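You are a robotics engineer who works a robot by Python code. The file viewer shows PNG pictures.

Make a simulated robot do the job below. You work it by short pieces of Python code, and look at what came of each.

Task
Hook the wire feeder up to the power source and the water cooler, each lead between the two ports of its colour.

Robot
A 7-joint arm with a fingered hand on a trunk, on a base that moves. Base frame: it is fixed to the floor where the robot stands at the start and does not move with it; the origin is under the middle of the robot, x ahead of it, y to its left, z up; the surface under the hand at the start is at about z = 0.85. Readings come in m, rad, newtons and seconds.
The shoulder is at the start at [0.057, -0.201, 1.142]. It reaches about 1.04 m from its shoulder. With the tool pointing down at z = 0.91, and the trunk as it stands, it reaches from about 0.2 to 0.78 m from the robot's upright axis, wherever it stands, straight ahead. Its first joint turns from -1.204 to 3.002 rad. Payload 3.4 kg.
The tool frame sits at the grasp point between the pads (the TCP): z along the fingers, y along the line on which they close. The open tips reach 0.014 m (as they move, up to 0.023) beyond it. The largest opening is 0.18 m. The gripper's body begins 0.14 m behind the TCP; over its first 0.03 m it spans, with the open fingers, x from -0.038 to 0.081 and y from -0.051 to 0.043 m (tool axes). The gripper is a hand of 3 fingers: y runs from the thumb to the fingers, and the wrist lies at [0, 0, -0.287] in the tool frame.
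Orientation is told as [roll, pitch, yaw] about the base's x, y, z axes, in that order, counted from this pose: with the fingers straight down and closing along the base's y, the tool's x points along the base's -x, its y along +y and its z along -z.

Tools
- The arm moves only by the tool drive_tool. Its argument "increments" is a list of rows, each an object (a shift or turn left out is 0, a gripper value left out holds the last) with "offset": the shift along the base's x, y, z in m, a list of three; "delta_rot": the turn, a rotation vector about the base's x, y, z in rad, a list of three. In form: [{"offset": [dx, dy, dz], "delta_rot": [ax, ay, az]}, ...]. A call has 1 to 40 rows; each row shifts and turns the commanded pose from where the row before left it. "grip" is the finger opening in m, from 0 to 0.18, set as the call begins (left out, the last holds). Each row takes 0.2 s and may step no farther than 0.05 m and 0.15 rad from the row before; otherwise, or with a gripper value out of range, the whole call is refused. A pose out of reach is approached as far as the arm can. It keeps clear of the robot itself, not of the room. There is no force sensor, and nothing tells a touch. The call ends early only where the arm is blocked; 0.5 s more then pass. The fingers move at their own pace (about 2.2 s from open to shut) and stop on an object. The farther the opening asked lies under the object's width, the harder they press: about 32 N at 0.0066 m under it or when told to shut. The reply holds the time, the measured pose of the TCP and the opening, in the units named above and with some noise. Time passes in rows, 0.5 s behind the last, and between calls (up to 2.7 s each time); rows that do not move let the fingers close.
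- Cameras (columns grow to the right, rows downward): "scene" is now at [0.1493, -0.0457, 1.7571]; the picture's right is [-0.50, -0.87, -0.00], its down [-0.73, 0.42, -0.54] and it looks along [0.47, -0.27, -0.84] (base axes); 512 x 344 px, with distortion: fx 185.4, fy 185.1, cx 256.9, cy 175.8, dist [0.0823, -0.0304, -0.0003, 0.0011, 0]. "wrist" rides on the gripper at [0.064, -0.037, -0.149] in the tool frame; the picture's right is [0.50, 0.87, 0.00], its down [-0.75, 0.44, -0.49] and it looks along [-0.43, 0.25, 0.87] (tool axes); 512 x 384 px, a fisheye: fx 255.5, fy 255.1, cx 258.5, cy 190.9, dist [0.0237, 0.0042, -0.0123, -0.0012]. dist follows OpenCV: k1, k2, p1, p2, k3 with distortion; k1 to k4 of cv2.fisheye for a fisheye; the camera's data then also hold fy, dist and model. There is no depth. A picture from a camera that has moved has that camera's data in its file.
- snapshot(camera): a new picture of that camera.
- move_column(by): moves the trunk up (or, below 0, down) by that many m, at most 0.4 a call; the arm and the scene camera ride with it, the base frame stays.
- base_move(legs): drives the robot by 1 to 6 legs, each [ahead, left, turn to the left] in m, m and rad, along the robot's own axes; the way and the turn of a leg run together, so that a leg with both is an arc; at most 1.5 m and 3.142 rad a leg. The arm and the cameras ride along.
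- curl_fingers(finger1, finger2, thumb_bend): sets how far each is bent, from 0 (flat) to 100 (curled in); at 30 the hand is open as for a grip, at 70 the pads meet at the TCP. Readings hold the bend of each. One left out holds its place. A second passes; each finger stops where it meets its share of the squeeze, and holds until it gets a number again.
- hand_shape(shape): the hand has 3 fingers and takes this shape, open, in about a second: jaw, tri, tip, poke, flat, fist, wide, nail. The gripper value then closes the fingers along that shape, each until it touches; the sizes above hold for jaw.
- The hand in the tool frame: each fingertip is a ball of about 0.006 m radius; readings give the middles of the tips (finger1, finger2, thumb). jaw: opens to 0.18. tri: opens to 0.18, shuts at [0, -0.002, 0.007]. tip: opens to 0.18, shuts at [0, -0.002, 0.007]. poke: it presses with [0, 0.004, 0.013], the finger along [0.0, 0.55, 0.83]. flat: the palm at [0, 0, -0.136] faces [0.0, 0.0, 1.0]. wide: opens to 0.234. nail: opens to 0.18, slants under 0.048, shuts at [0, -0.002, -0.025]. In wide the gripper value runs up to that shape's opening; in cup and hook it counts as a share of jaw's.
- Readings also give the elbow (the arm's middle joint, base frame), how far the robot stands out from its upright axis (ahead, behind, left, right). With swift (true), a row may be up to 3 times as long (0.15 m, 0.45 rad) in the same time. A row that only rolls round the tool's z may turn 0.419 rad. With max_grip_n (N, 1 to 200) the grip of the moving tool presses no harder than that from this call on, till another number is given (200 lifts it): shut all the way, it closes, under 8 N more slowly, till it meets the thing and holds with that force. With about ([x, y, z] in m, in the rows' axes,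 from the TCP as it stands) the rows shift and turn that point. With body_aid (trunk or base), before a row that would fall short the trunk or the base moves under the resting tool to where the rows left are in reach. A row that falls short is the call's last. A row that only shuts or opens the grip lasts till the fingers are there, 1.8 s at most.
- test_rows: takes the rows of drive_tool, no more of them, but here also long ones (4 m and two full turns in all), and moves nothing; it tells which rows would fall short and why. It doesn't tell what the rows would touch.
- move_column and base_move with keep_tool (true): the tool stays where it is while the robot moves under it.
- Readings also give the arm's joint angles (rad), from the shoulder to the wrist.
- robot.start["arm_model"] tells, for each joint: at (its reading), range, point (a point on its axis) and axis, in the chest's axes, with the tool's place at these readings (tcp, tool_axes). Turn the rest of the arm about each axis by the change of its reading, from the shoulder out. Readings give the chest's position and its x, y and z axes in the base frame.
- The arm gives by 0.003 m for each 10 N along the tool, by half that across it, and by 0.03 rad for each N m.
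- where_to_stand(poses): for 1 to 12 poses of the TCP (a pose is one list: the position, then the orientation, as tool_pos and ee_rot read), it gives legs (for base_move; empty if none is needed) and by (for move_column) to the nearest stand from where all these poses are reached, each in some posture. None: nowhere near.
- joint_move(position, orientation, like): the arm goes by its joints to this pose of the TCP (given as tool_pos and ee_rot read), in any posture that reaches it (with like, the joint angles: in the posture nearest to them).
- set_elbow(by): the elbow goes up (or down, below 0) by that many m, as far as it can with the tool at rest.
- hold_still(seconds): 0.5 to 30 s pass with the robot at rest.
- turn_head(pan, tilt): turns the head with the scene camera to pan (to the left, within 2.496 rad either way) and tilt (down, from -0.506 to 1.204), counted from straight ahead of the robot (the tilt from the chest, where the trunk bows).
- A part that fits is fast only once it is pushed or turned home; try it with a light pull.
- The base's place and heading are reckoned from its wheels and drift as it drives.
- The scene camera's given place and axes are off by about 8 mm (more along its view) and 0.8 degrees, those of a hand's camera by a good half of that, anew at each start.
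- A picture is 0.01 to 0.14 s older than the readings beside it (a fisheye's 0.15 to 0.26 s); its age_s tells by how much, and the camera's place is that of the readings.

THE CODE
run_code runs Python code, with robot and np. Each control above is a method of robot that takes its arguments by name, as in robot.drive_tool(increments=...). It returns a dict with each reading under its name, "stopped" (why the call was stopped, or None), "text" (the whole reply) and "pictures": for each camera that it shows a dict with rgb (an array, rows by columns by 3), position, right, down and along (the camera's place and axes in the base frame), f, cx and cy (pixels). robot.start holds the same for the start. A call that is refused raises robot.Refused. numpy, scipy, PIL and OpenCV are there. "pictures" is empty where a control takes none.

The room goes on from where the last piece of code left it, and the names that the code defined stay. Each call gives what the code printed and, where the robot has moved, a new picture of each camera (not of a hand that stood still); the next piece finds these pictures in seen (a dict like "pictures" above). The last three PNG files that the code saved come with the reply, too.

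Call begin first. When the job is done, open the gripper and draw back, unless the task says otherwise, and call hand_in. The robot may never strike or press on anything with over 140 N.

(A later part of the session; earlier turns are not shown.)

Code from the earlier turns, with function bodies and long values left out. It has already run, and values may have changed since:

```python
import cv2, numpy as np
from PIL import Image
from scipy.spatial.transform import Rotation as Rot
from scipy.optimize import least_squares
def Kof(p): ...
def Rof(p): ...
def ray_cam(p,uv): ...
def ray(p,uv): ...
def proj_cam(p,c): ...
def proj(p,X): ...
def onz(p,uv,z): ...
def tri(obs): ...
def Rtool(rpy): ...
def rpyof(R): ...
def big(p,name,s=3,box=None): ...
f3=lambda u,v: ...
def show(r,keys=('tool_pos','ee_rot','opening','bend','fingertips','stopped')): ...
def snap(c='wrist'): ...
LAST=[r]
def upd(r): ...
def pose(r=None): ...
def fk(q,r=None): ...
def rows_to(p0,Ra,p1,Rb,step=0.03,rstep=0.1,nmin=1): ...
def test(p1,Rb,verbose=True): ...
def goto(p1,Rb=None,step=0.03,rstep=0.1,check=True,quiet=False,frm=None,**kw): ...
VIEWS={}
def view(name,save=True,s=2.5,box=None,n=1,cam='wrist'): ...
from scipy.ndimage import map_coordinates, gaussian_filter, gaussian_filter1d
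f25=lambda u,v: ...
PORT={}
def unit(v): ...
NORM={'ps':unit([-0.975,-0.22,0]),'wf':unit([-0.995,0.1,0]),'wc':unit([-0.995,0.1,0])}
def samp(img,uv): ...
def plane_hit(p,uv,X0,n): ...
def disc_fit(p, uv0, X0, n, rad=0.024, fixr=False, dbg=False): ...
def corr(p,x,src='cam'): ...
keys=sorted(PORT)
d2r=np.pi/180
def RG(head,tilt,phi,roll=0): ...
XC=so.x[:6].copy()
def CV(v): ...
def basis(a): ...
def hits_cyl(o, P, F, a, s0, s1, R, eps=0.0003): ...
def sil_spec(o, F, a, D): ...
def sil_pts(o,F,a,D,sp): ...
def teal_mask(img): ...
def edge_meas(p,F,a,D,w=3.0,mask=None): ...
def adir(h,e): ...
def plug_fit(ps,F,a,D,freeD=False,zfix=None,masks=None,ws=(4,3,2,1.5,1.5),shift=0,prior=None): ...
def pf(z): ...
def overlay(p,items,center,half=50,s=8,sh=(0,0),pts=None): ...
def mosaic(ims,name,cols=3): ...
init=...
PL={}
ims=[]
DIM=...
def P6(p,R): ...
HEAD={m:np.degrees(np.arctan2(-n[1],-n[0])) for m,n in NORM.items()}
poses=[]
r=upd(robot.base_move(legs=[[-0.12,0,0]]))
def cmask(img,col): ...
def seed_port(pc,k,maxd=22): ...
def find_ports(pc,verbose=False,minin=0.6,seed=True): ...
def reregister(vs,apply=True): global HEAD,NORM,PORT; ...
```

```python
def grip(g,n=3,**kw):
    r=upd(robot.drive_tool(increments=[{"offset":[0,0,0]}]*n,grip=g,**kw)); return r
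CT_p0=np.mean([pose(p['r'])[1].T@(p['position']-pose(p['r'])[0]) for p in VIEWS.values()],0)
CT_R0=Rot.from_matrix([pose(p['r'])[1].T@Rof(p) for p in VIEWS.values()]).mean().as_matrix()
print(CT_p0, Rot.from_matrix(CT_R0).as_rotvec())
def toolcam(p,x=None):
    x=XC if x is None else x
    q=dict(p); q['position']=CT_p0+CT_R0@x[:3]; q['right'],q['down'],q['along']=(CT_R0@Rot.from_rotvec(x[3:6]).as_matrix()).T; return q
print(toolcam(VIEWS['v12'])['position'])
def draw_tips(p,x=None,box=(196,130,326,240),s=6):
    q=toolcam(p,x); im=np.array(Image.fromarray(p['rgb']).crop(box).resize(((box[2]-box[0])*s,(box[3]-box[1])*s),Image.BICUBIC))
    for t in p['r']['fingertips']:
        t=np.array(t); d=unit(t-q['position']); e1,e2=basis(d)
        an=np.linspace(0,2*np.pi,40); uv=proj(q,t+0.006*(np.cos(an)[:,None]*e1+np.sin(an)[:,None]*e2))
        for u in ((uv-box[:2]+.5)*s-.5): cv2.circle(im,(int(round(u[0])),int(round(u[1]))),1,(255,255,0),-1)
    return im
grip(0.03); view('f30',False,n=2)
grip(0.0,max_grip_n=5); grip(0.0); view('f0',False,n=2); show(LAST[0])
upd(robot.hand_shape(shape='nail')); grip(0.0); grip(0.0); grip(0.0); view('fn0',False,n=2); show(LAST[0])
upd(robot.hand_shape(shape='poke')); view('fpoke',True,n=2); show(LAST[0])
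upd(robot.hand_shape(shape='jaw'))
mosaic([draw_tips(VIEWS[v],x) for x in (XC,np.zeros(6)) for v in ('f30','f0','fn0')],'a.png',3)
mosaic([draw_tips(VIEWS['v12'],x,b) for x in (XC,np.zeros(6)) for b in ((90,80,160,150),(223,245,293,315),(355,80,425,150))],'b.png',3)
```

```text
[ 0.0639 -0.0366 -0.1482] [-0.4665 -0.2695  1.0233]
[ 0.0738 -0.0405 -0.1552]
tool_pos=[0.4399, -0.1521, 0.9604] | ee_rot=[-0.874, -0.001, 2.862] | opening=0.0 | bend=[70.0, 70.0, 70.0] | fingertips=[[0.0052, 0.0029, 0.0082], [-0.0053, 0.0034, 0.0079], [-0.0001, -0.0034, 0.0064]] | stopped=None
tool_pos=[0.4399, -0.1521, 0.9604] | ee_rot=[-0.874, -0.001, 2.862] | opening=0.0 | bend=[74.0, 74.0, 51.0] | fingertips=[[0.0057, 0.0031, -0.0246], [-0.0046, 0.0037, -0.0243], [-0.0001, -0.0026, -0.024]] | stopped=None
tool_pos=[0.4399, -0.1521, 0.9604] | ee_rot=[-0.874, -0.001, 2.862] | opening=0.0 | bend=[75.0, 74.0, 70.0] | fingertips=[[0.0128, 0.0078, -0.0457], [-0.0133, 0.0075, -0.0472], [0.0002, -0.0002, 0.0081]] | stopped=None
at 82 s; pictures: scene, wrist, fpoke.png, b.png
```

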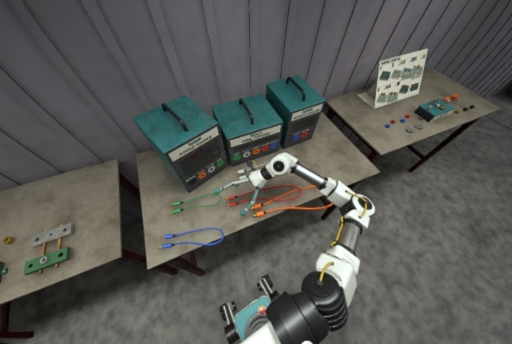

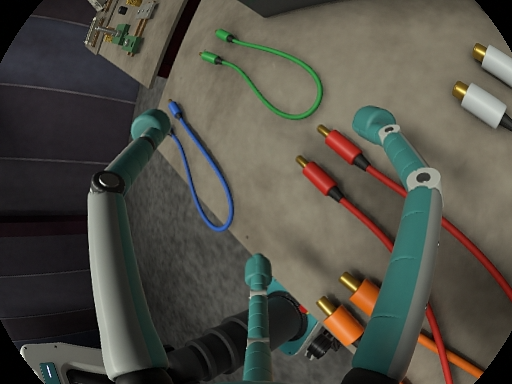

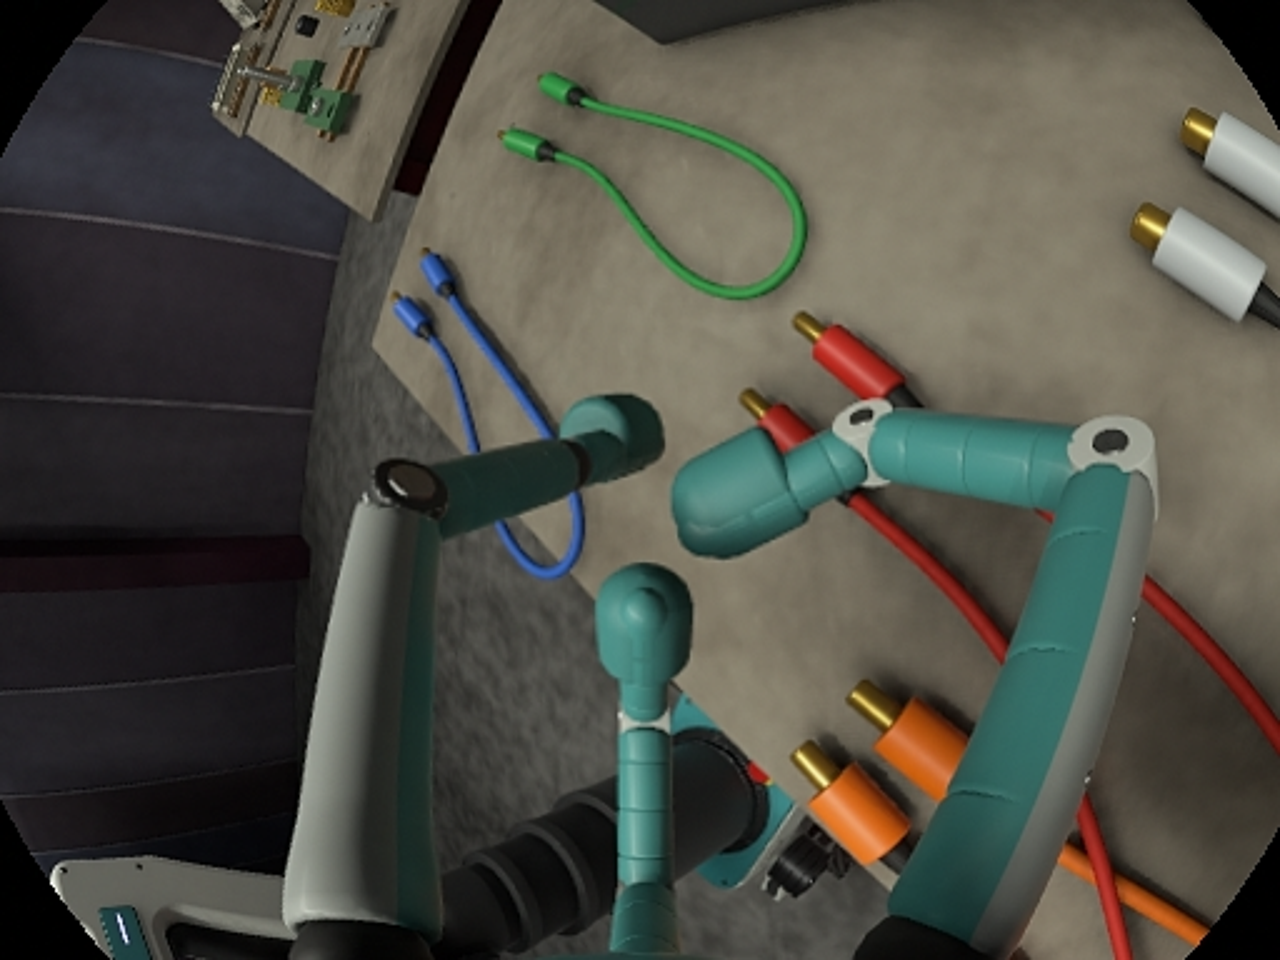

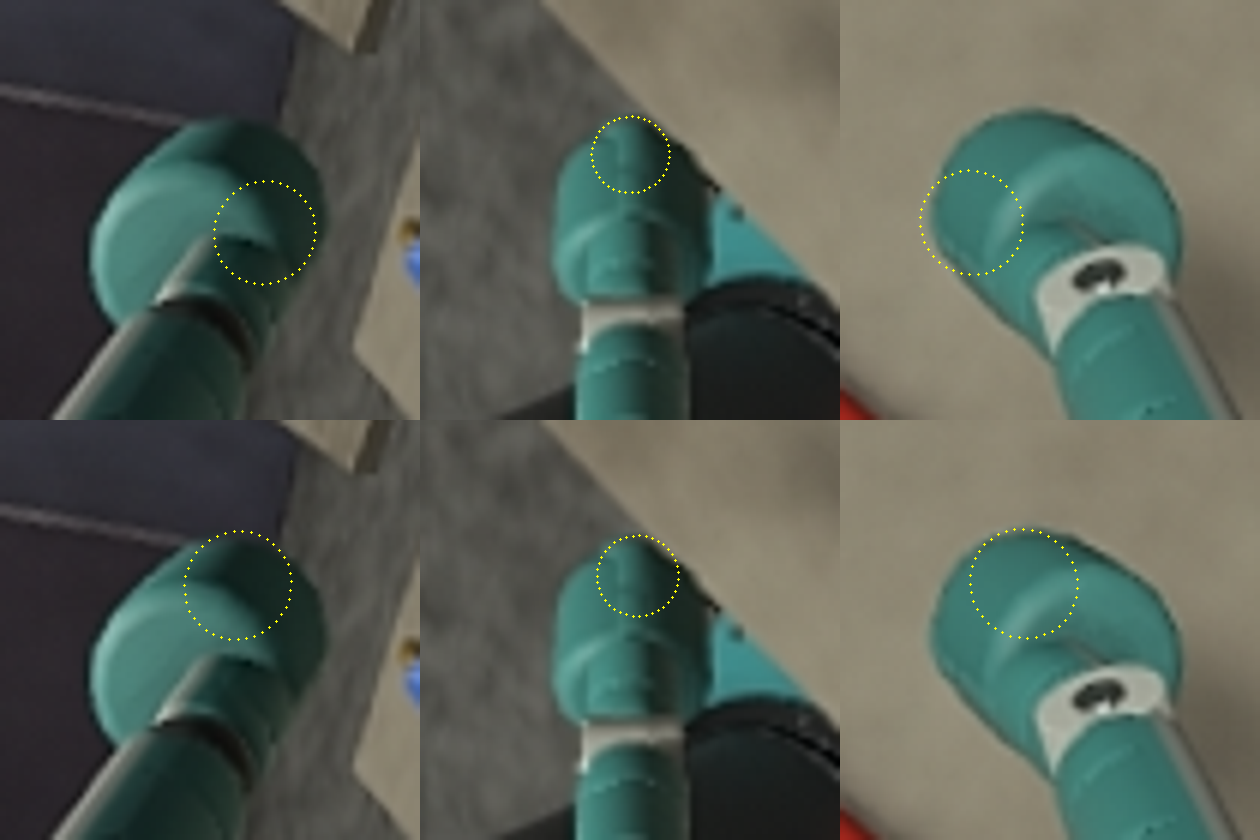

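View /workdir/runs/start0/a.png

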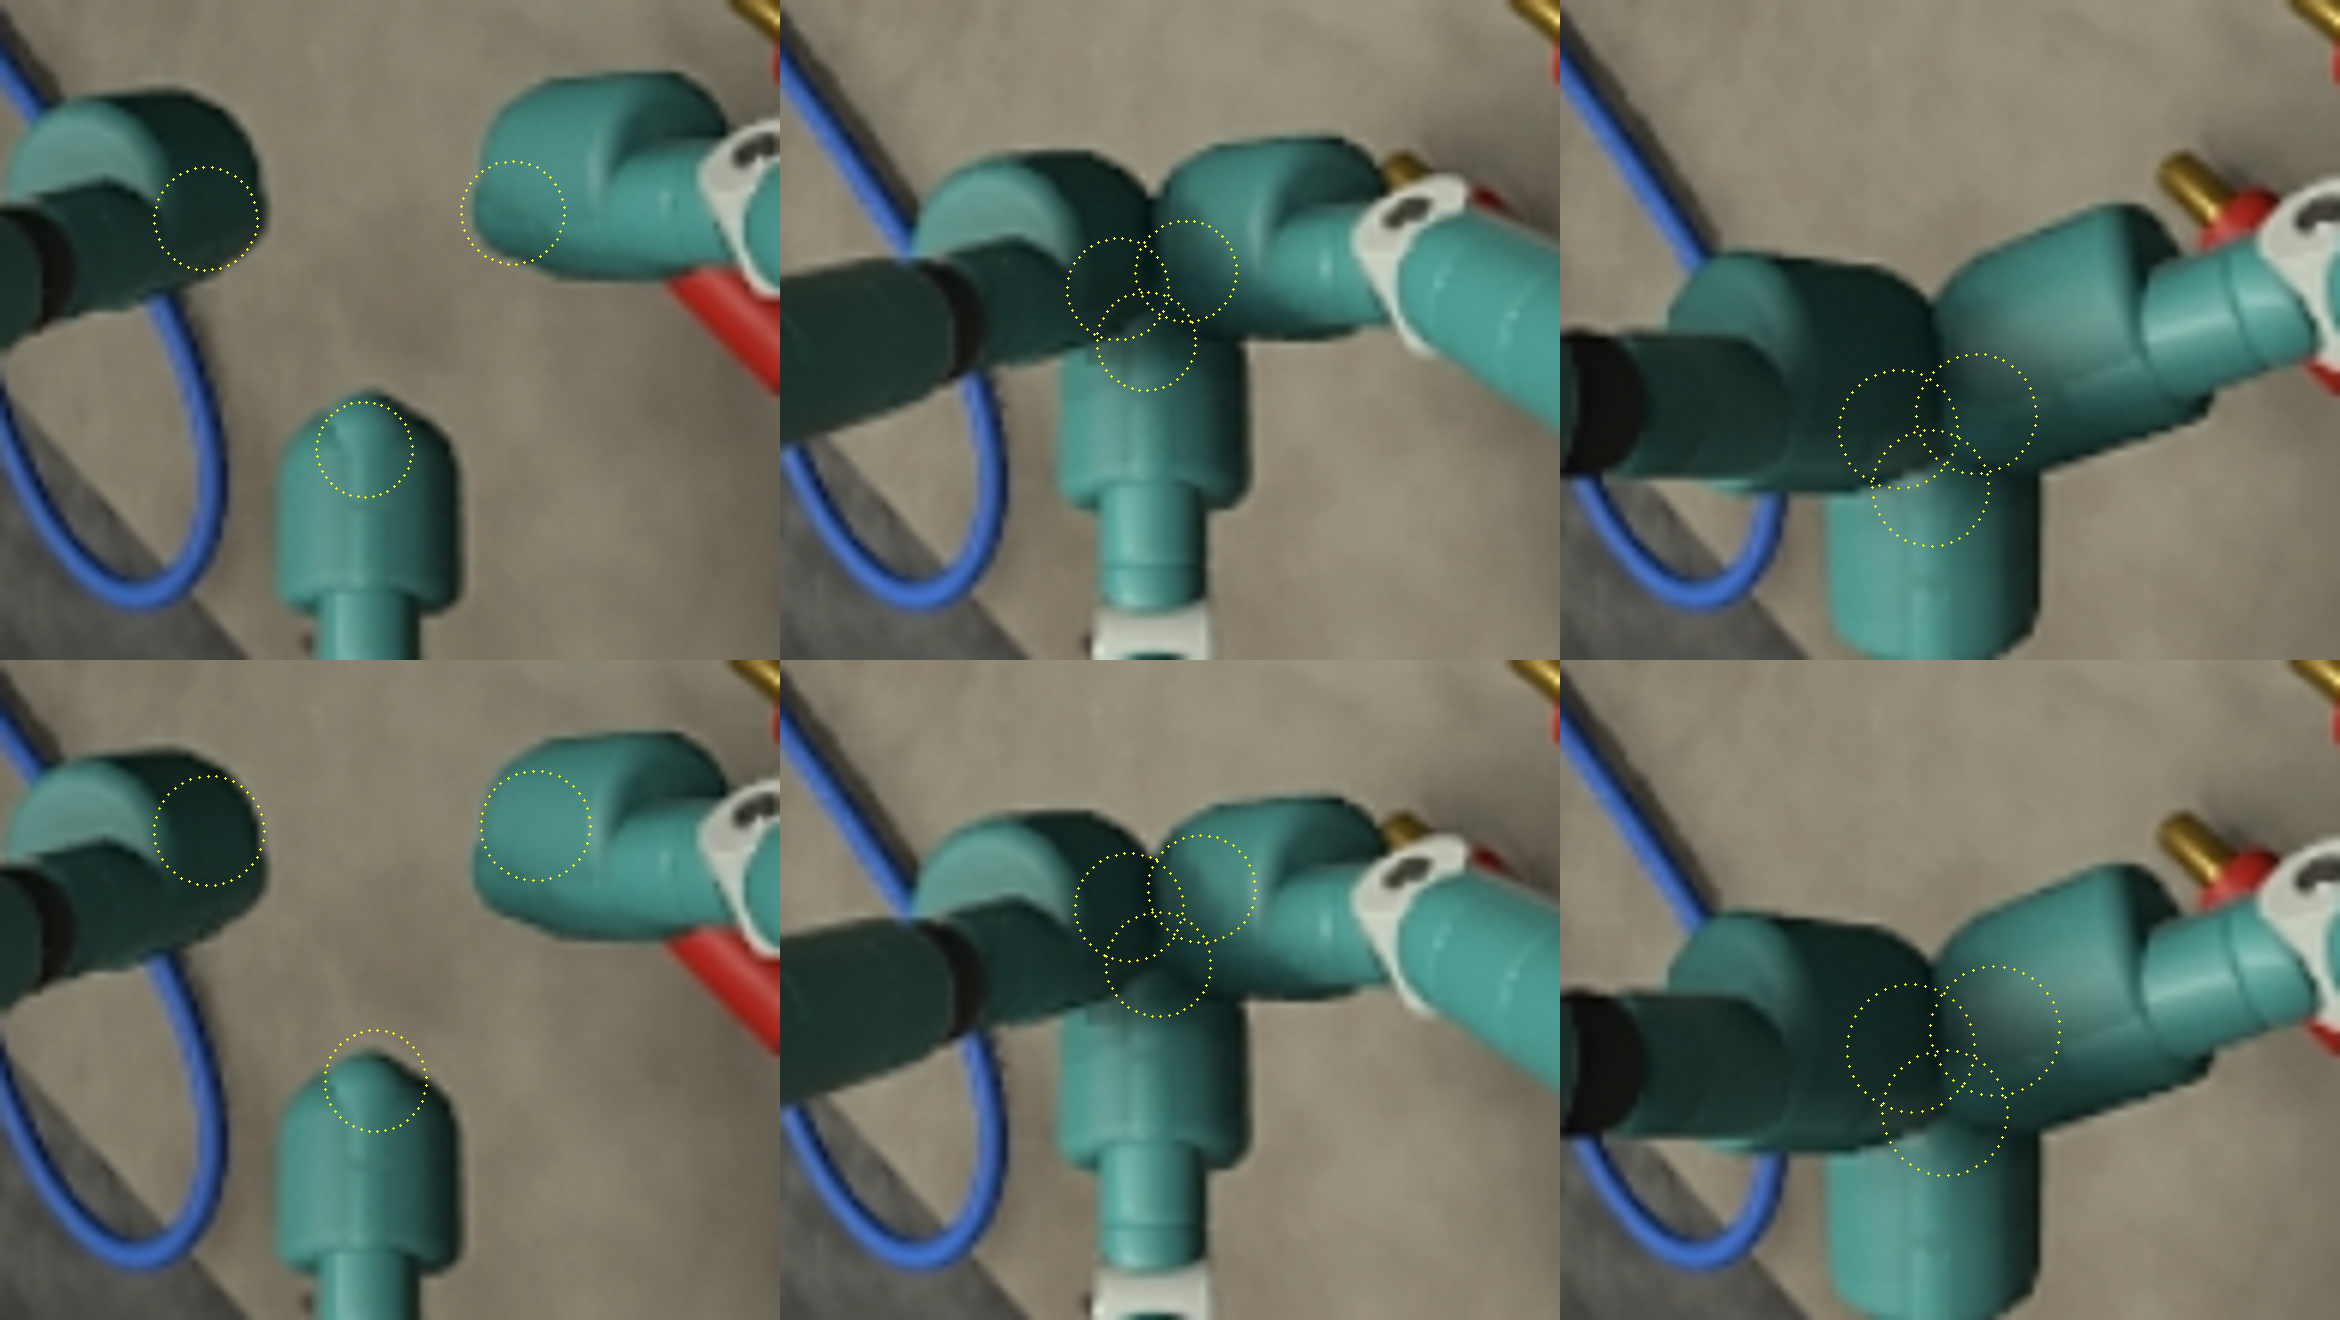

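```python
XC[0]=0.0011
def tpose(p):
    R=Rof(p)@CT_R0.T; return np.array(p['position'])-R@CT_p0,R
def rel(dp=(0,0,0),rv=(0,0,0),step=0.01,rstep=0.06,nmin=1,**kw):
    dp=np.array(dp,float); rv=np.array(rv,float)
    n=max(nmin,int(np.ceil(np.linalg.norm(dp)/step-1e-9)),int(np.ceil(np.linalg.norm(rv)/rstep)))
    rows=[{"offset":(dp/n).tolist(),"delta_rot":(rv/n).tolist()}]*n
    for i in range(0,n,40):
        r=upd(robot.drive_tool(increments=rows[i:i+40],**kw))
        if r['stopped']: print('STOPPED',r['stopped']); break
    return r
for k in ('redA','redB'):
    z=plug_fit([CV(v) for v in ('v10','v11','v12')],PL[k]['F']+[-0.002,-0.001,0],PL[k]['a'],DIM['red'],False,None,shift=0.5,ws=(5,4,3,2,1.5,1.5)); PL[k]=z
    print(k,pf(z),'table',z['F'][2]-z['D'][0],z['sh'].ravel())
grip(0.03,max_grip_n=200)
goto([0.425,-0.04,0.90],RG(74,50,90),step=0.02)
def tipsW(p): 
    t,R=tpose(p); return t+np.array(p['r']['fingertips'])@R.T
p=view('t',False); print(tipsW(p))
rel([0,0,0.85+0.020-tipsW(p)[:2,2].mean()])
for i in range(9):
    p=view('t%d'%i,False); print(i,tpose(p)[0],LAST[0]['tool_pos'],LAST[0]['ee_rot'],'tips z',tipsW(p)[:,2],LAST[0]['fingertips'][:2])
    if i<8: rel([0,0,-0.002])
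big(p,'a.png',2.5)
rel([0,0,0.05])
```

```text
redA F=[ 0.4899 -0.1346  0.8532] head=73.7 elev=-0.5 D=[ 9.  35.   4.5 18. ] rms=0.15 n=180 sd=[0.33 0.38 0.59],[0.1 0.6] table 0.8442073342961852 [-0.2437 -1.3511  0.9778 -0.0147 -1.492   0.4179]
redB F=[ 0.4503 -0.1226  0.8528] head=74.2 elev=-0.9 D=[ 9.  35.   4.5 18. ] rms=0.17 n=177 sd=[0.33 0.42 0.63],[0.2 0.6] table 0.8438005252572596 [-0.2475 -1.2871  0.885  -0.0185 -1.4369  0.4762]
at [ 0.4259 -0.039   0.9003] err mm [0.9 1.  0.3] rot err [ 0.002  0.001 -0.   ] q [1.028, 0.986, -0.939, 1.892, -1.41, 0.981, -0.641]
[[ 0.4421 -0.0452  0.8871]
 [ 0.4066 -0.0357  0.8867]
 [ 0.4295 -0.0211  0.9115]]
0 [ 0.4242 -0.0386  0.8833] [0.4237, -0.0384, 0.8833] [-0.875, -0.001, 2.863] tips z [0.8711 0.8707 0.8955] [[0.0192, 0.0101, 0.0069], [-0.0176, 0.0109, 0.0067]]
1 [ 0.4242 -0.0383  0.8816] [0.424, -0.0388, 0.8814] [-0.875, 0.001, 2.863] tips z [0.8694 0.8689 0.8938] [[0.0192, 0.0101, 0.0069], [-0.0176, 0.0109, 0.0067]]
2 [ 0.4249 -0.0382  0.8783] [0.4234, -0.0389, 0.878] [-0.875, -0.001, 2.863] tips z [0.8662 0.8657 0.8905] [[0.0192, 0.0101, 0.0069], [-0.0176, 0.0109, 0.0067]]
3 [ 0.425  -0.0374  0.8769] [0.4242, -0.0373, 0.8763] [-0.875, 0.001, 2.863] tips z [0.8648 0.8643 0.8891] [[0.0192, 0.0101, 0.0069], [-0.0176, 0.0109, 0.0067]]
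4 [ 0.4247 -0.0382  0.8752] [0.4252, -0.0378, 0.8744] [-0.876, 0.001, 2.862] tips z [0.863  0.8626 0.8874] [[0.0192, 0.0101, 0.0069], [-0.0176, 0.0109, 0.0067]]
5 [ 0.4251 -0.0382  0.8727] [0.424, -0.0378, 0.8721] [-0.876, 0.001, 2.862] tips z [0.8605 0.86   0.8849] [[0.0192, 0.0101, 0.0069], [-0.0176, 0.0109, 0.0067]]
6 [ 0.4246 -0.0386  0.8707] [0.4263, -0.0384, 0.8709] [-0.876, 0.001, 2.862] tips z [0.8586 0.8581 0.8829] [[0.0192, 0.0101, 0.0069], [-0.0176, 0.0109, 0.0067]]
7 [ 0.4244 -0.0385  0.8693] [0.4244, -0.0379, 0.8691] [-0.876, 0.002, 2.861] tips z [0.8572 0.8572 0.8815] [[0.0192, 0.0101, 0.0069], [-0.019, 0.0098, 0.0071]]
8 [ 0.4244 -0.0385  0.87  ] [0.4244, -0.0372, 0.8687] [-0.876, 0.002, 2.861] tips z [0.8578 0.8574 0.8822] [[0.0181, 0.0098, 0.0073], [-0.019, 0.01, 0.0076]]
at 100 s; pictures: scene, wrist, a.png
```

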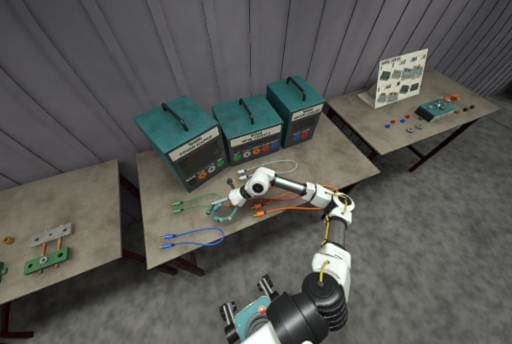

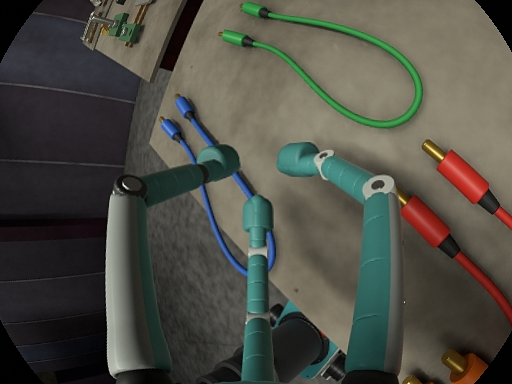

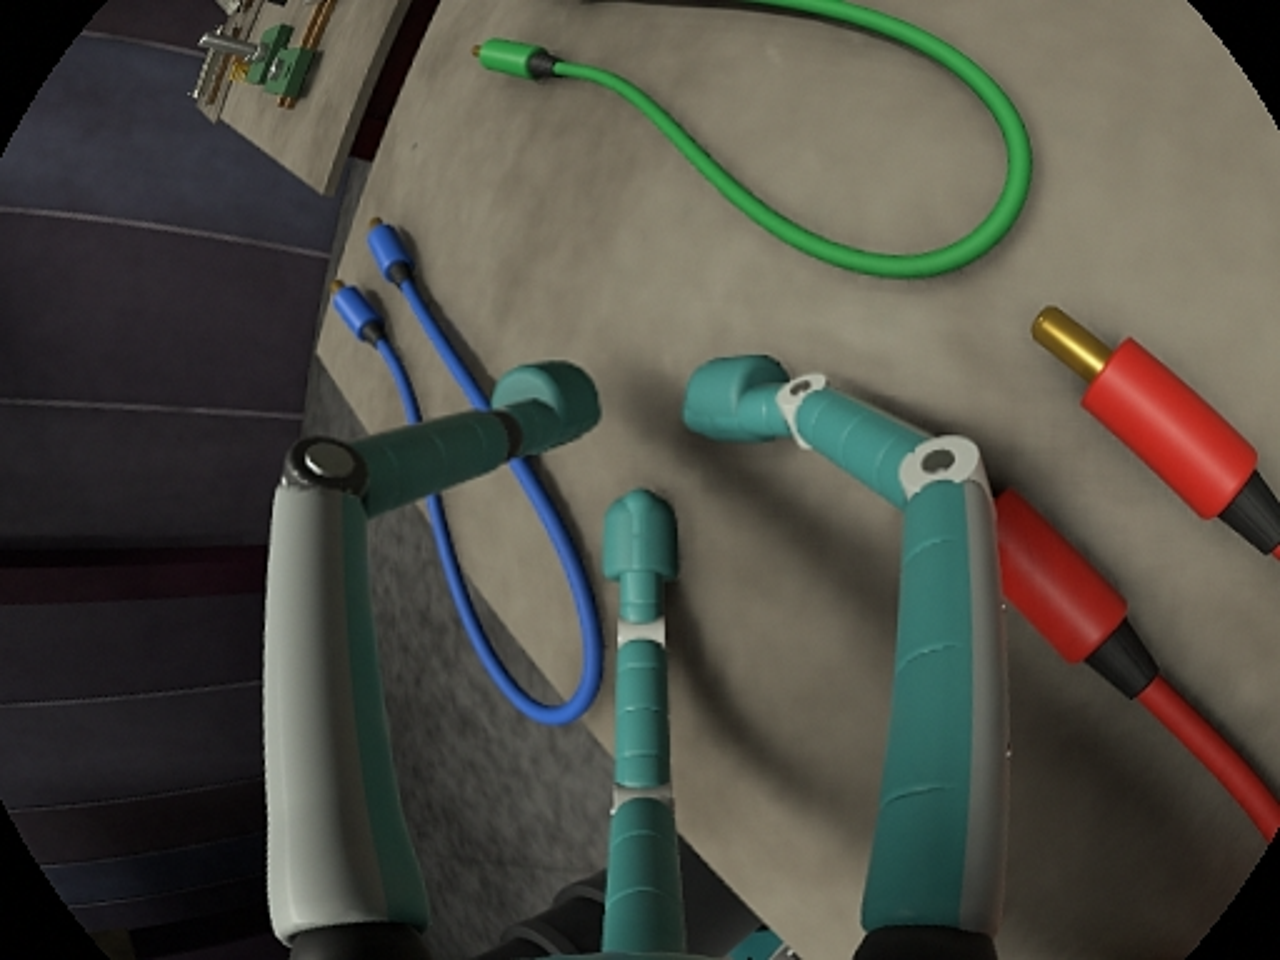

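```python
def panel_view(pc,m,center,halfw=0.1,zr=(0.83,0.96),res=0.0004):
    n=NORM[m]; e=np.cross([0,0,1.],n)
    us=np.arange(-halfw,halfw,res); zs=np.arange(zr[1],zr[0],-res)
    X=center[None,None,:]*[1,1,0]+us[None,:,None]*e+zs[:,None,None]*np.array([0,0,1.])
    uv=proj(pc,X.reshape(-1,3)).reshape(len(zs),len(us),2)
    return samp(pc['rgb'],uv),us,zs
for v,m,k in [('v9','wf','wf_red'),('v10','ps','ps_white'),('v10','ps','ps_orange')]:
    I,us,zs=panel_view(CV(v),m,PORT[k],0.01)
    prof=I.mean(1)[:,1]; g=gaussian_filter1d(prof,1.5,order=1)
    sel=(zs<0.87); print(v,k,'edge z',zs[sel][g[sel].argmax()], 'port z',plane_hit(CV(v),find_ports(CV(v))[k],PORT[k],NORM[m])[2])
ims=[]
for v in ('t0','t4','t8'):
    z=plug_fit([CV(v)],PL['redA']['F']+[0,0,0.003],PL['redA']['a'],DIM['red'],ws=(8,6,4,3,2,1.5)); print(v,pf(z))
    z2=plug_fit([CV(v)],z['F'],z['a'],DIM['red'],True,(z['F'][2]-0.009,1e-4,0.1),ws=(2,1.5)); print('   ',pf(z2))
    ims.append(overlay(CV(v),[z],proj(CV(v),z['F']-z['a']*0.01),55,4))
mosaic(ims,'a.png')
```

```text
v9 wf_red edge z 0.8540000000000116 port z 0.9246835157113815
v10 ps_white edge z 0.8540000000000116 port z 0.9246989351146916
v10 ps_orange edge z 0.8540000000000116 port z 0.9249365228037308
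t0 F=[ 0.4905 -0.1357  0.8568] head=73.7 elev=-1.1 D=[ 9.  35.   4.5 18. ] rms=0.20 n=63 sd=[0.06 0.06 0.36],[0.1 0.9]
    F=[ 0.4905 -0.1356  0.8568] head=73.8 elev=0.5 D=[ 9.   35.75  4.38 17.92] rms=0.17 n=65 sd=[0.06 0.16 0.1 ],[0.2 1.8]
t4 F=[ 0.49   -0.1362  0.8573] head=73.7 elev=-1.1 D=[ 9.  35.   4.5 18. ] rms=0.21 n=63 sd=[0.06 0.07 0.37],[0.1 0.9]
    F=[ 0.49   -0.1361  0.8573] head=73.8 elev=0.0 D=[ 9.02 35.78  4.39 18.01] rms=0.19 n=65 sd=[0.05 0.16 0.1 ],[0.2 1.8]
t8 F=[ 0.4896 -0.1368  0.8582] head=73.7 elev=-1.2 D=[ 9.  35.   4.5 18. ] rms=0.20 n=63 sd=[0.05 0.06 0.3 ],[0.1 0.7]
    F=[ 0.4896 -0.1366  0.8582] head=73.9 elev=0.6 D=[ 9.   35.7   4.37 17.91] rms=0.17 n=65 sd=[0.05 0.15 0.1 ],[0.2 1.7]
at 100 s; pictures: a.png
```

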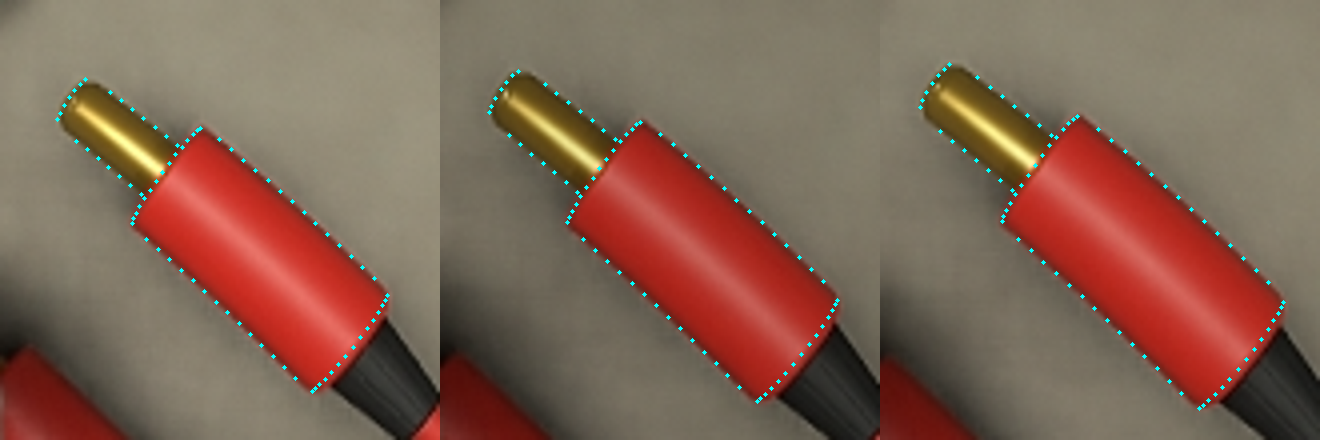

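```python
DIM['red']=DIM['blue']=[.009,.0355,.0044,.018]
ZT=0.849
def move_true(p1,R1,p=None,**kw):
    # shift so that the camera-derived tool pose gets to p1,R1
    p=p or view('_m',False); t,R=tpose(p)
    return rel(np.array(p1)-t,Rot.from_matrix(R1@R.T).as_rotvec(),**kw)
def grasp_pose(z,tilt=50,phi=90,s=-0.027,dz=0.0,roll=0):
    R=RG(z['head'],tilt,phi,roll); r=(z['D'][0]+0.006)/0.866
    G=z['F']+z['a']*s+[0,0,dz]
    off=Rot.from_euler('z',(phi-90)*d2r).apply([0,0.5*r,0.007])
    return G-R@off,R
z=plug_fit([CV('t8')],PL['redA']['F']+[0,0,0.004],PL['redA']['a'],DIM['red'],zfix=(ZT,0.002,0.01),ws=(8,6,4,3,2,1.5)); print(pf(z)); PL['redA']=z
g,Rg=grasp_pose(z)
goto(g+[0,0,0.045],Rg,step=0.02)
move_true(g+[0,0,0.025],Rg)
p=view('h',False,n=2)
z=plug_fit([CV(p)],z['F'],z['a'],DIM['red'],zfix=(ZT,0.001,0.01),ws=(5,4,3,2,1.5)); print(pf(z))
g,Rg=grasp_pose(z,dz=0.001); print(g,tpose(p)[0])
im1=overlay(CV(p),[z],(258,185),70,5)
move_true(g,Rg,p,step=0.005)
p=view('h2',False,n=2)
z2=plug_fit([CV(p)],z['F'],z['a'],DIM['red'],zfix=(ZT,0.001,0.01),ws=(4,3,2,1.5)); print(pf(z2))
def tips_in_plug(p,z):
    e1,e2=basis(z['a']); return np.round((tipsW(p)-z['F'])@np.array([z['a'],e1,e2]).T*1000,1)
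print(tips_in_plug(p,z2))
mosaic([im1,overlay(CV(p),[z2],(258,185),70,5)],'a.png')
```

```text
F=[ 0.4896 -0.1367  0.8581] head=73.8 elev=-0.1 D=[ 9.  35.5  4.4 18. ] rms=0.17 n=65 sd=[0.05 0.05 0.26],[0.1 0.5]
at [ 0.4826 -0.1629  0.9138] err mm [ 0.5 -0.5 -0.5] rot err [-0.003  0.002  0.001] q [1.021, 1.077, -0.857, 1.625, -1.173, 1.14, -0.99]
F=[ 0.4887 -0.135   0.8555] head=74.3 elev=-0.5 D=[ 9.  35.5  4.4 18. ] rms=0.24 n=46 sd=[0.16 0.57 0.65],[0.3 0.5]
[ 0.4814 -0.1608  0.8679] [ 0.4816 -0.162   0.8951]
F=[ 0.4884 -0.1346  0.8564] head=75.0 elev=-0.5 D=[ 9.  35.5  4.4 18. ] rms=0.30 n=53 sd=[0.14 0.49 0.5 ],[0.3 0.4]
[[-27.5 -18.    0.6]
 [-27.7  17.8   1.7]
 [ -8.1  -0.6  25.3]]
at 106 s; pictures: scene, wrist, a.png
```

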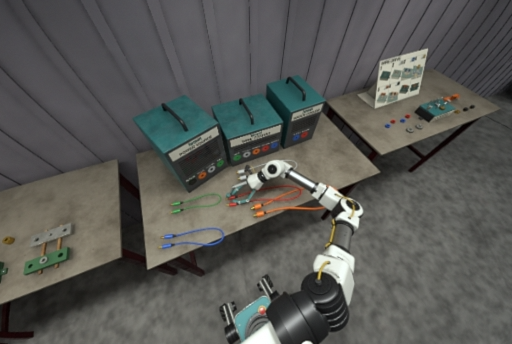

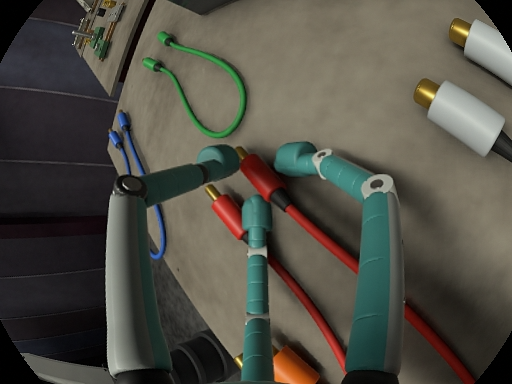

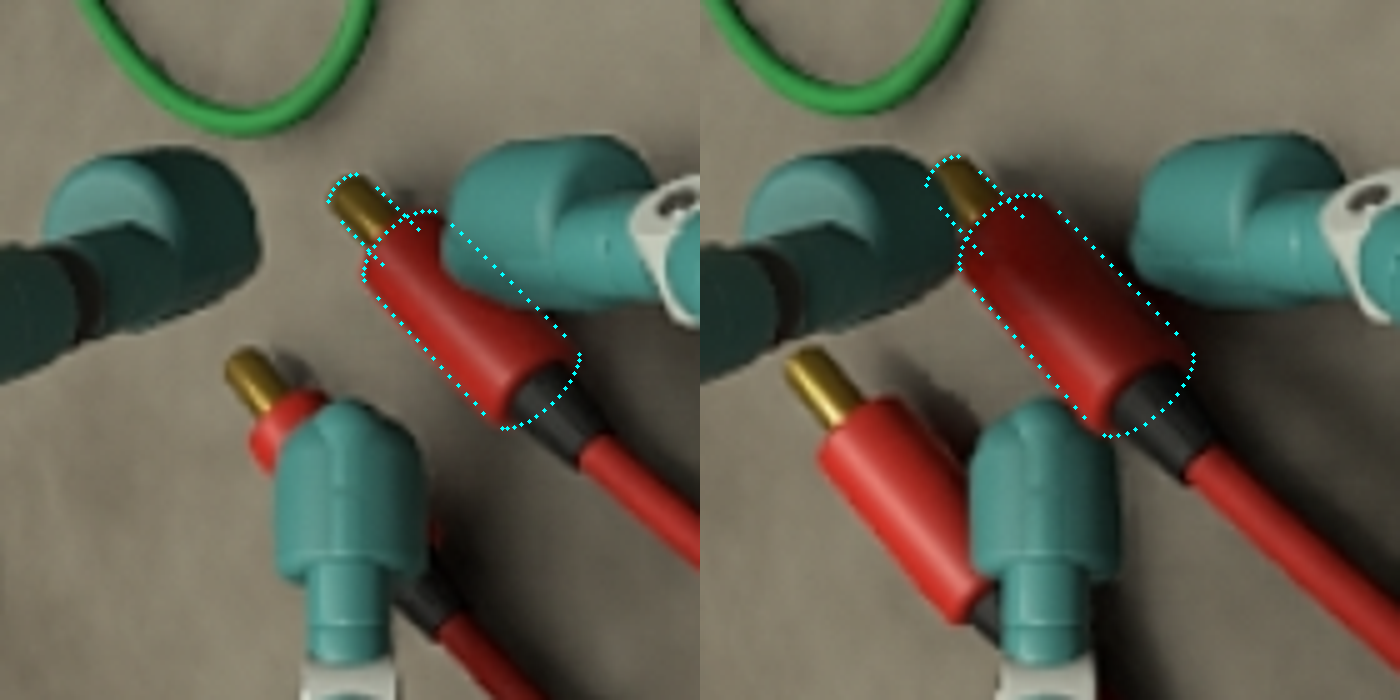

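```python
r=grip(0.0,n=1,max_grip_n=15); show(r)
p=view('g1',False,n=2); show(LAST[0]); print(tips_in_plug(p,z2))
im1=overlay(CV(p),[z2],(258,185),70,5)
rel([0,0,0.03],step=0.005)
p=view('g2',False,n=2); show(LAST[0])
mosaic([im1,overlay(CV(p),[],(258,185),70,5)],'a.png')
```

```text
tool_pos=[0.4831, -0.1583, 0.8683] | ee_rot=[-0.872, -0.001, 2.868] | opening=0.0137 | bend=[67.0, 67.0, 68.0] | fingertips=[[0.0125, 0.0061, 0.0076], [-0.0128, 0.0064, 0.0072], [-0.0002, -0.0093, 0.0062]] | stopped=None
tool_pos=[0.4831, -0.1583, 0.8683] | ee_rot=[-0.872, -0.001, 2.868] | opening=0.0138 | bend=[67.0, 67.0, 68.0] | fingertips=[[0.0125, 0.0061, 0.0076], [-0.0128, 0.0064, 0.0072], [0.0004, -0.0084, 0.0061]] | stopped=None
[[-23.1 -12.5   2.7]
 [-23.3  12.8   2.8]
 [-14.9  -0.5  14.9]]
tool_pos=[0.4827, -0.1606, 0.897] | ee_rot=[-0.872, -0.002, 2.867] | opening=0.0137 | bend=[67.0, 67.0, 68.0] | fingertips=[[0.0125, 0.0061, 0.0076], [-0.0128, 0.0064, 0.0072], [0.0, -0.0078, 0.0049]] | stopped=None
at 111 s; pictures: scene, wrist, a.png
```

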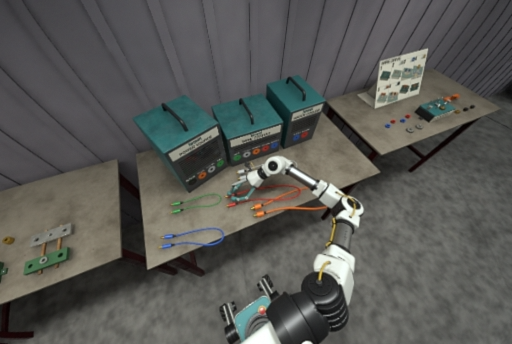

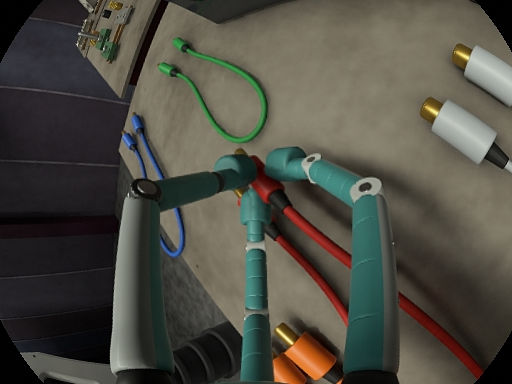

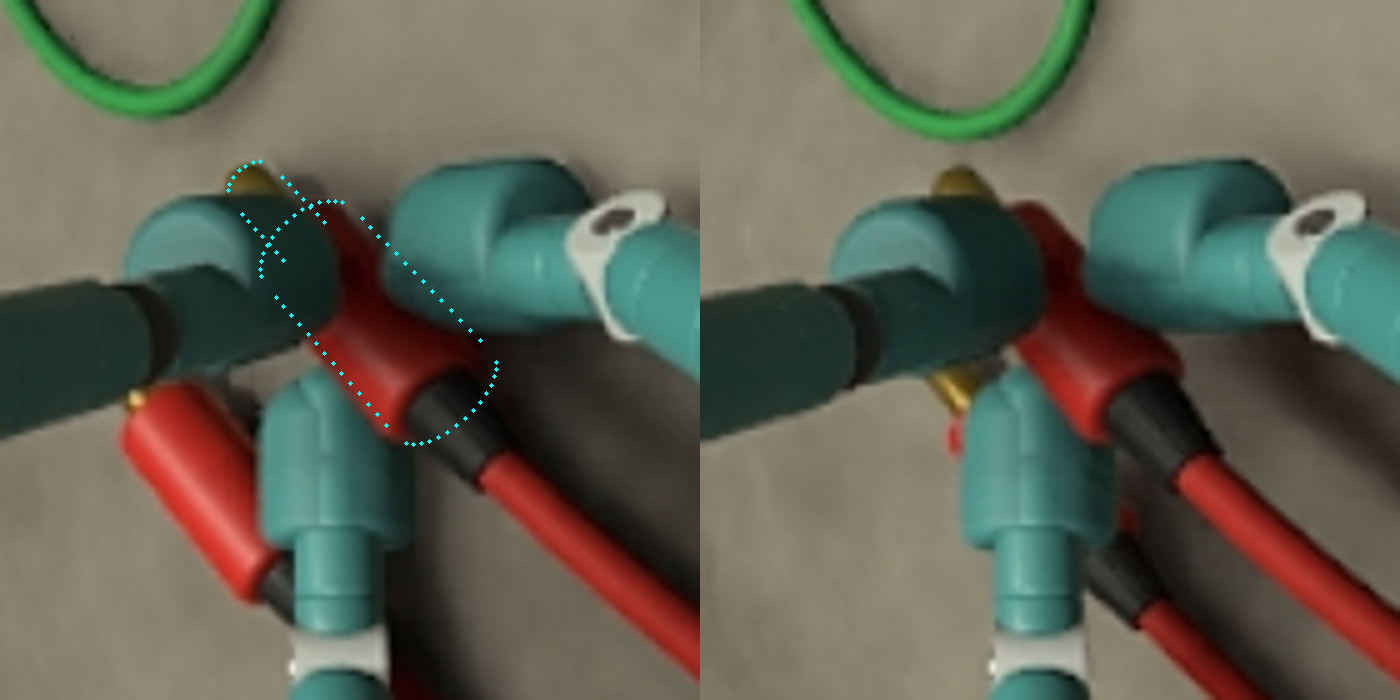

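```python
def to_tool(p,z):
    t,R=tpose(p); return dict(z,F=R.T@(z['F']-t),a=R.T@z['a'])
def to_world(p,zt):
    t,R=tpose(p); a=R@zt['a']; return dict(zt,F=t+R@zt['F'],a=a,head=np.degrees(np.arctan2(a[1],a[0])),elev=np.degrees(np.arcsin(a[2])))
def inhand(p,zt,ws=(4,3,2,1.5,1.5),prior=None):
    w=to_world(p,zt); z=plug_fit([CV(p)],w['F'],w['a'],zt['D'],ws=ws,prior=prior); return z,to_tool(p,z)
ZH=to_tool(VIEWS['h2'],z2); ims=[]
def rep(name):
    global ZH
    p=VIEWS[name]; z,ZH=inhand(p,ZH); print(name,pf(z),'tool F',ZH['F'],'a',ZH['a'],tips_in_plug(p,z).ravel())
    ims.append(overlay(CV(p),[z],(258,180),45,6,pts=z['M'][0][1])); return z
rep('g1'); rep('g2')
robot.hold_still(seconds=10); view('g3',False,n=3); rep('g3')
rel([0,0,0.04]); view('g4',False,n=3); rep('g4')
grip(0.0,max_grip_n=30); view('g5',False,n=3); rep('g5')
robot.hold_still(seconds=10); view('g6',False,n=3); rep('g6')
mosaic(ims,'a.png')
```

```text
g1 F=[ 0.4878 -0.1335  0.8569] head=76.0 elev=-2.0 D=[ 9.  35.5  4.4 18. ] rms=0.29 n=27 sd=[0.27 0.93 1.03],[0.6 0.9] tool F [-0.0012 -0.0075  0.0274] a [-0.031  -0.6161  0.7871] [-24.4 -13.    1.5 -24.1  12.3   1.6 -16.2  -1.2  13.9]
g2 F=[ 0.4878 -0.1326  0.8822] head=75.0 elev=-3.8 D=[ 9.  35.5  4.4 18. ] rms=0.19 n=28 sd=[0.29 1.   1.14],[0.5 0.9] tool F [-0.0022 -0.006   0.0304] a [-0.0113 -0.5898  0.8074] [-25.7 -14.4   3.7 -25.9  10.9   3.7 -19.5  -2.   16.5]
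g3 F=[ 0.4879 -0.133   0.8828] head=75.2 elev=-4.3 D=[ 9.  35.5  4.4 18. ] rms=0.20 n=27 sd=[0.31 1.08 1.24],[0.6 1. ] tool F [-0.0019 -0.0061  0.0296] a [-0.0152 -0.5828  0.8124] [-25.2 -14.    2.9 -25.3  11.3   2.9 -19.1  -1.7  15.7]
g4 F=[ 0.4874 -0.1337  0.9235] head=75.0 elev=-3.4 D=[ 9.  35.5  4.4 18. ] rms=0.20 n=28 sd=[0.31 1.02 1.17],[0.6 1. ] tool F [-0.0022 -0.0058  0.0304] a [-0.012  -0.5962  0.8028] [-25.6 -14.4   4.  -25.8  10.9   4.  -19.4  -2.   16.8]
code14:88: RuntimeWarning: invalid value encountered in sqrt
  return dict(F=x[:3],a=adir(x[3],x[4]),D=x[5:9],head=np.degrees(x[3]),elev=np.degrees(x[4]),rms=np.sqrt(np.mean(so.fun[:nn]**2)),n=nn,sh=x[9:].reshape(-1,2),sd=np.sqrt(np.diag(cov))[:9],M=M)
g5 F=[ 0.5031 -0.2009  1.0039] head=97.7 elev=-35.6 D=[ 9.  35.5  4.4 18. ] rms=0.00 n=1 sd=[34505368.7        nan        nan],[nan -0.] tool F [ 0.031  -0.0285 -0.0675] a [-0.3226 -0.0345  0.9459] [ 76.8  17.4 -11.4  76.5  10.8 -25.5  72.3  19.5 -43.6]
g6 F=[ 0.5098 -0.2212  1.0257] head=99.9 elev=-37.1 D=[ 9.  35.5  4.4 18. ] rms=0.00 n=3 sd=[       nan  552029.55 1645753.32],[     nan 3186169.] tool F [ 0.0429 -0.0339 -0.0951] a [-0.3432 -0.0001  0.9392] [107.6  18.4 -13.6 107.5  12.1 -27.8 103.5  21.  -44.3]
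at 140 s; pictures: scene, wrist, a.png
```

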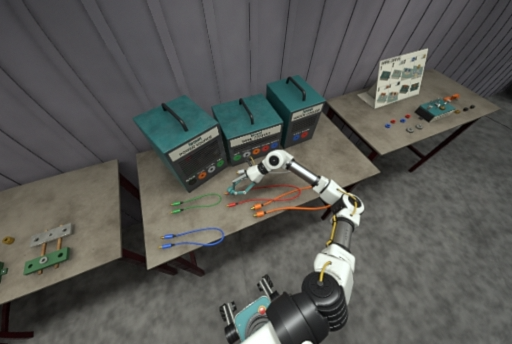

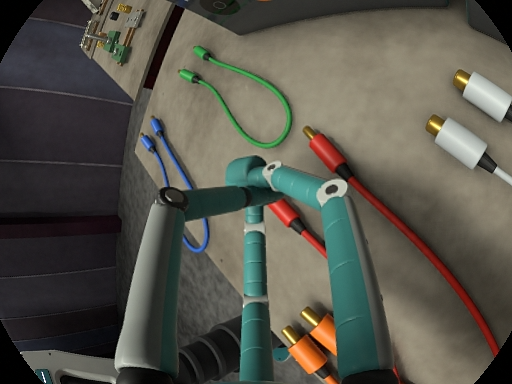

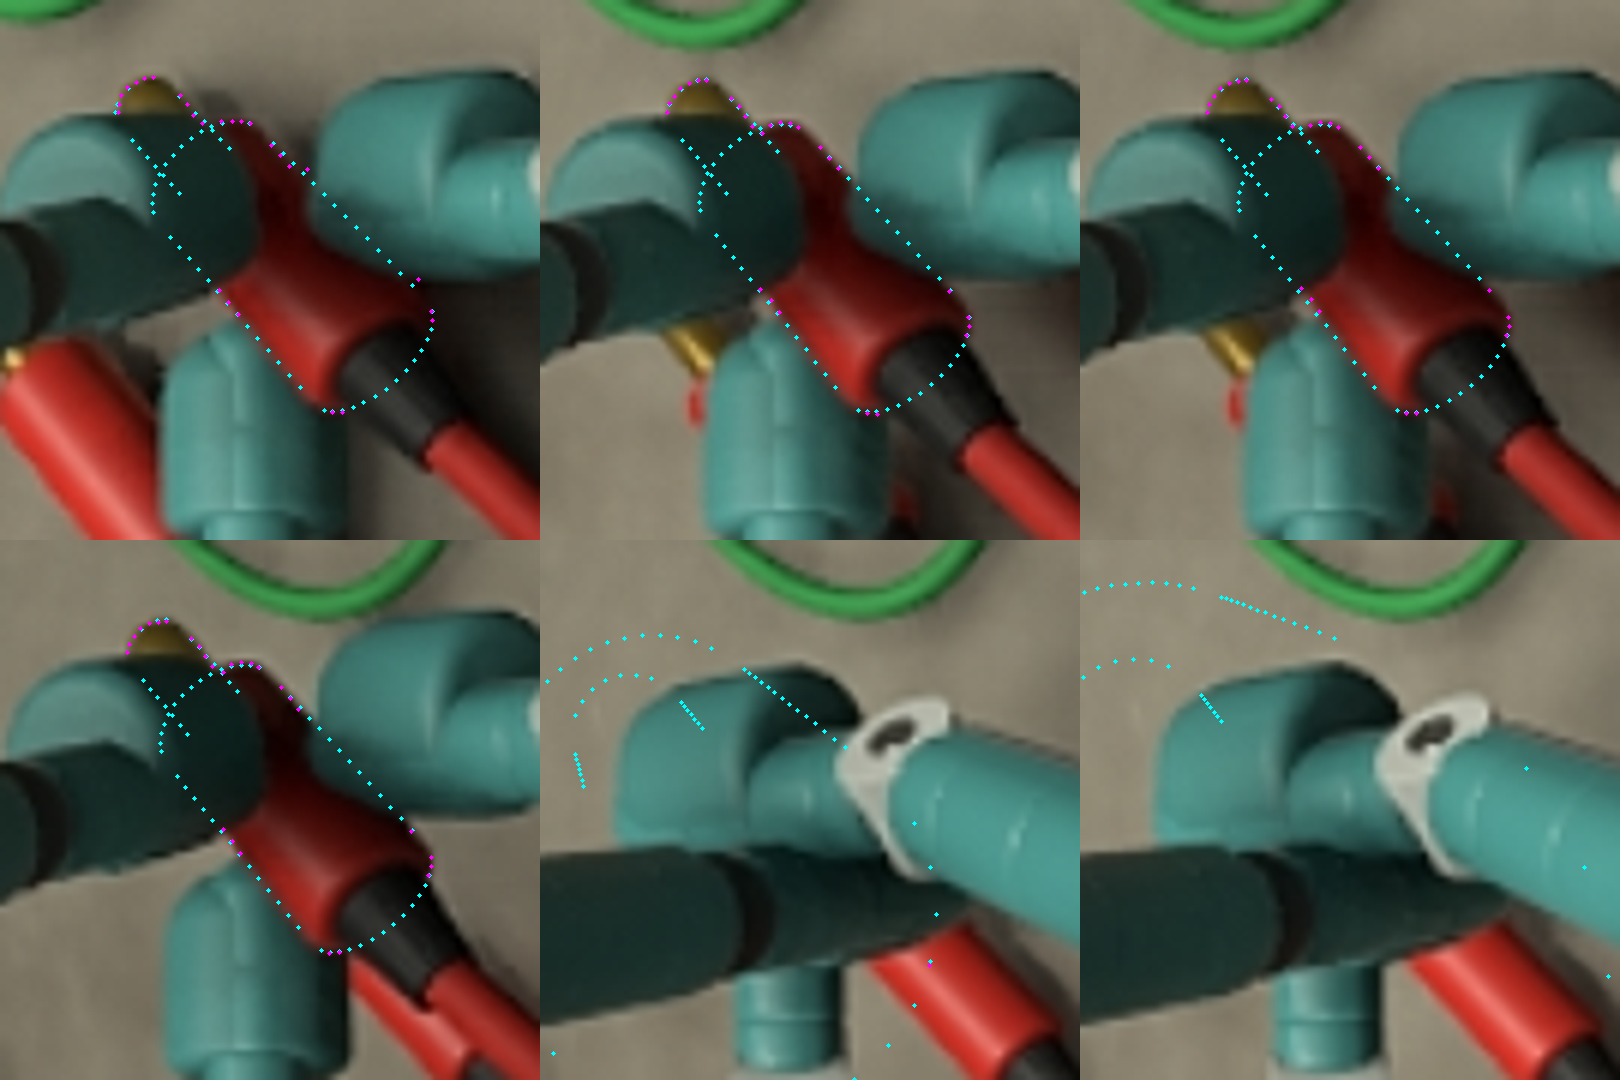

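```python
grip(0.06,max_grip_n=15); grip(0.06); show(LAST[0])
r=upd(robot.curl_fingers(finger1=63.5,finger2=63.5,thumb_bend=50)); show(r)
p=view('h',True,n=2); show(LAST[0])
def blob_plugs(pc,col,z0=None):
    # rough plugs on the table: thick parts of the colour mask + the nearest brass
    D=DIM[col]; z0=ZT+D[0] if z0 is None else z0
    m=cmask(pc['rgb'],col); br=cmask(pc['rgb'],'brass')
    vv,uu=np.nonzero(m); 
    dist=cv2.distanceTransform(m.astype(np.uint8),cv2.DIST_L2,5)
    d=ray(pc,np.c_[uu,vv]); t=(z0-pc['position'][2])/d[:,2]
    thick=np.zeros(m.shape,np.uint8); ok=(t>0)&(t<0.7)&(dist[vv,uu]*t/pc['f']>0.68*D[0]); thick[vv[ok],uu[ok]]=1
    n,lab,st,cen=cv2.connectedComponentsWithStats(thick); out=[]
    bv,bu=np.nonzero(br); B=onz(pc,np.c_[bu,bv].astype(float),z0) if len(bu) else np.zeros((0,3))
    for i in range(1,n):
        if st[i,4]<8: continue
        vv,uu=np.nonzero(lab==i); X=onz(pc,np.c_[uu,vv].astype(float),z0); c=X.mean(0)
        w,V=np.linalg.eigh(np.cov(X[:,:2].T)); a=np.r_[V[:,1],0]
        s=(B-c)@a; l=np.linalg.norm(B-c-s[:,None]*a,axis=1); sel=(abs(s)<0.045)&(l<0.009)
        if sel.sum()<3: continue
        if np.median(s[sel])<0: a=-a
        out.append((c+a*D[1]/2,a))
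    return out
def table_plugs(p,col,near=None,zs=0.001,verbose=True):
    pc=CV(p); out=[]
    for F,a in blob_plugs(pc,col):
        if near is not None and np.linalg.norm(F[:2]-np.array(near)[:2])>0.03: continue
        z=plug_fit([pc],F,a,DIM[col],zfix=(ZT,zs,0.02),ws=(5,4,3,2,1.5,1.5)); out.append(z)
        if verbose: print(col,pf(z))
    return out
zs=table_plugs(p,'red'); table_plugs(p,'white');
```

```text
tool_pos=[0.4825, -0.1608, 0.9375] | ee_rot=[-0.872, -0.002, 2.867] | opening=0.0591 | bend=[57.0, 57.0, 57.0] | fingertips=[[0.0313, 0.0175, 0.0081], [-0.0322, 0.018, 0.0081], [-0.0006, -0.0375, 0.0074]] | stopped=None
tool_pos=[0.4825, -0.1608, 0.9375] | ee_rot=[-0.872, -0.002, 2.867] | opening=0.0506 | bend=[63.0, 63.0, 50.0] | fingertips=[[0.0188, 0.0107, 0.0077], [-0.0207, 0.0116, 0.0088], [0.0002, -0.0514, 0.0081]] | stopped=None
tool_pos=[0.4825, -0.1608, 0.9375] | ee_rot=[-0.872, -0.002, 2.867] | opening=0.0506 | bend=[63.0, 63.0, 50.0] | fingertips=[[0.0188, 0.0107, 0.0077], [-0.0207, 0.0116, 0.0088], [0.0002, -0.0514, 0.0081]] | stopped=None
red F=[ 0.4512 -0.1103  0.8572] head=76.3 elev=0.6 D=[ 9.  35.5  4.4 18. ] rms=0.28 n=38 sd=[0.31 0.63 0.82],[0.7 1.1]
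white F=[ 0.6116 -0.258   0.8666] head=77.4 elev=-0.1 D=[11. 35.  7. 11.] rms=0.25 n=59 sd=[0.22 0.12 0.52],[0.4 1. ]
white F=[ 0.5696 -0.2483  0.8655] head=78.1 elev=0.2 D=[11. 35.  7. 11.] rms=0.24 n=63 sd=[0.11 0.1  0.48],[0.3 1. ]
at 145 s; pictures: scene, wrist, h.png
```

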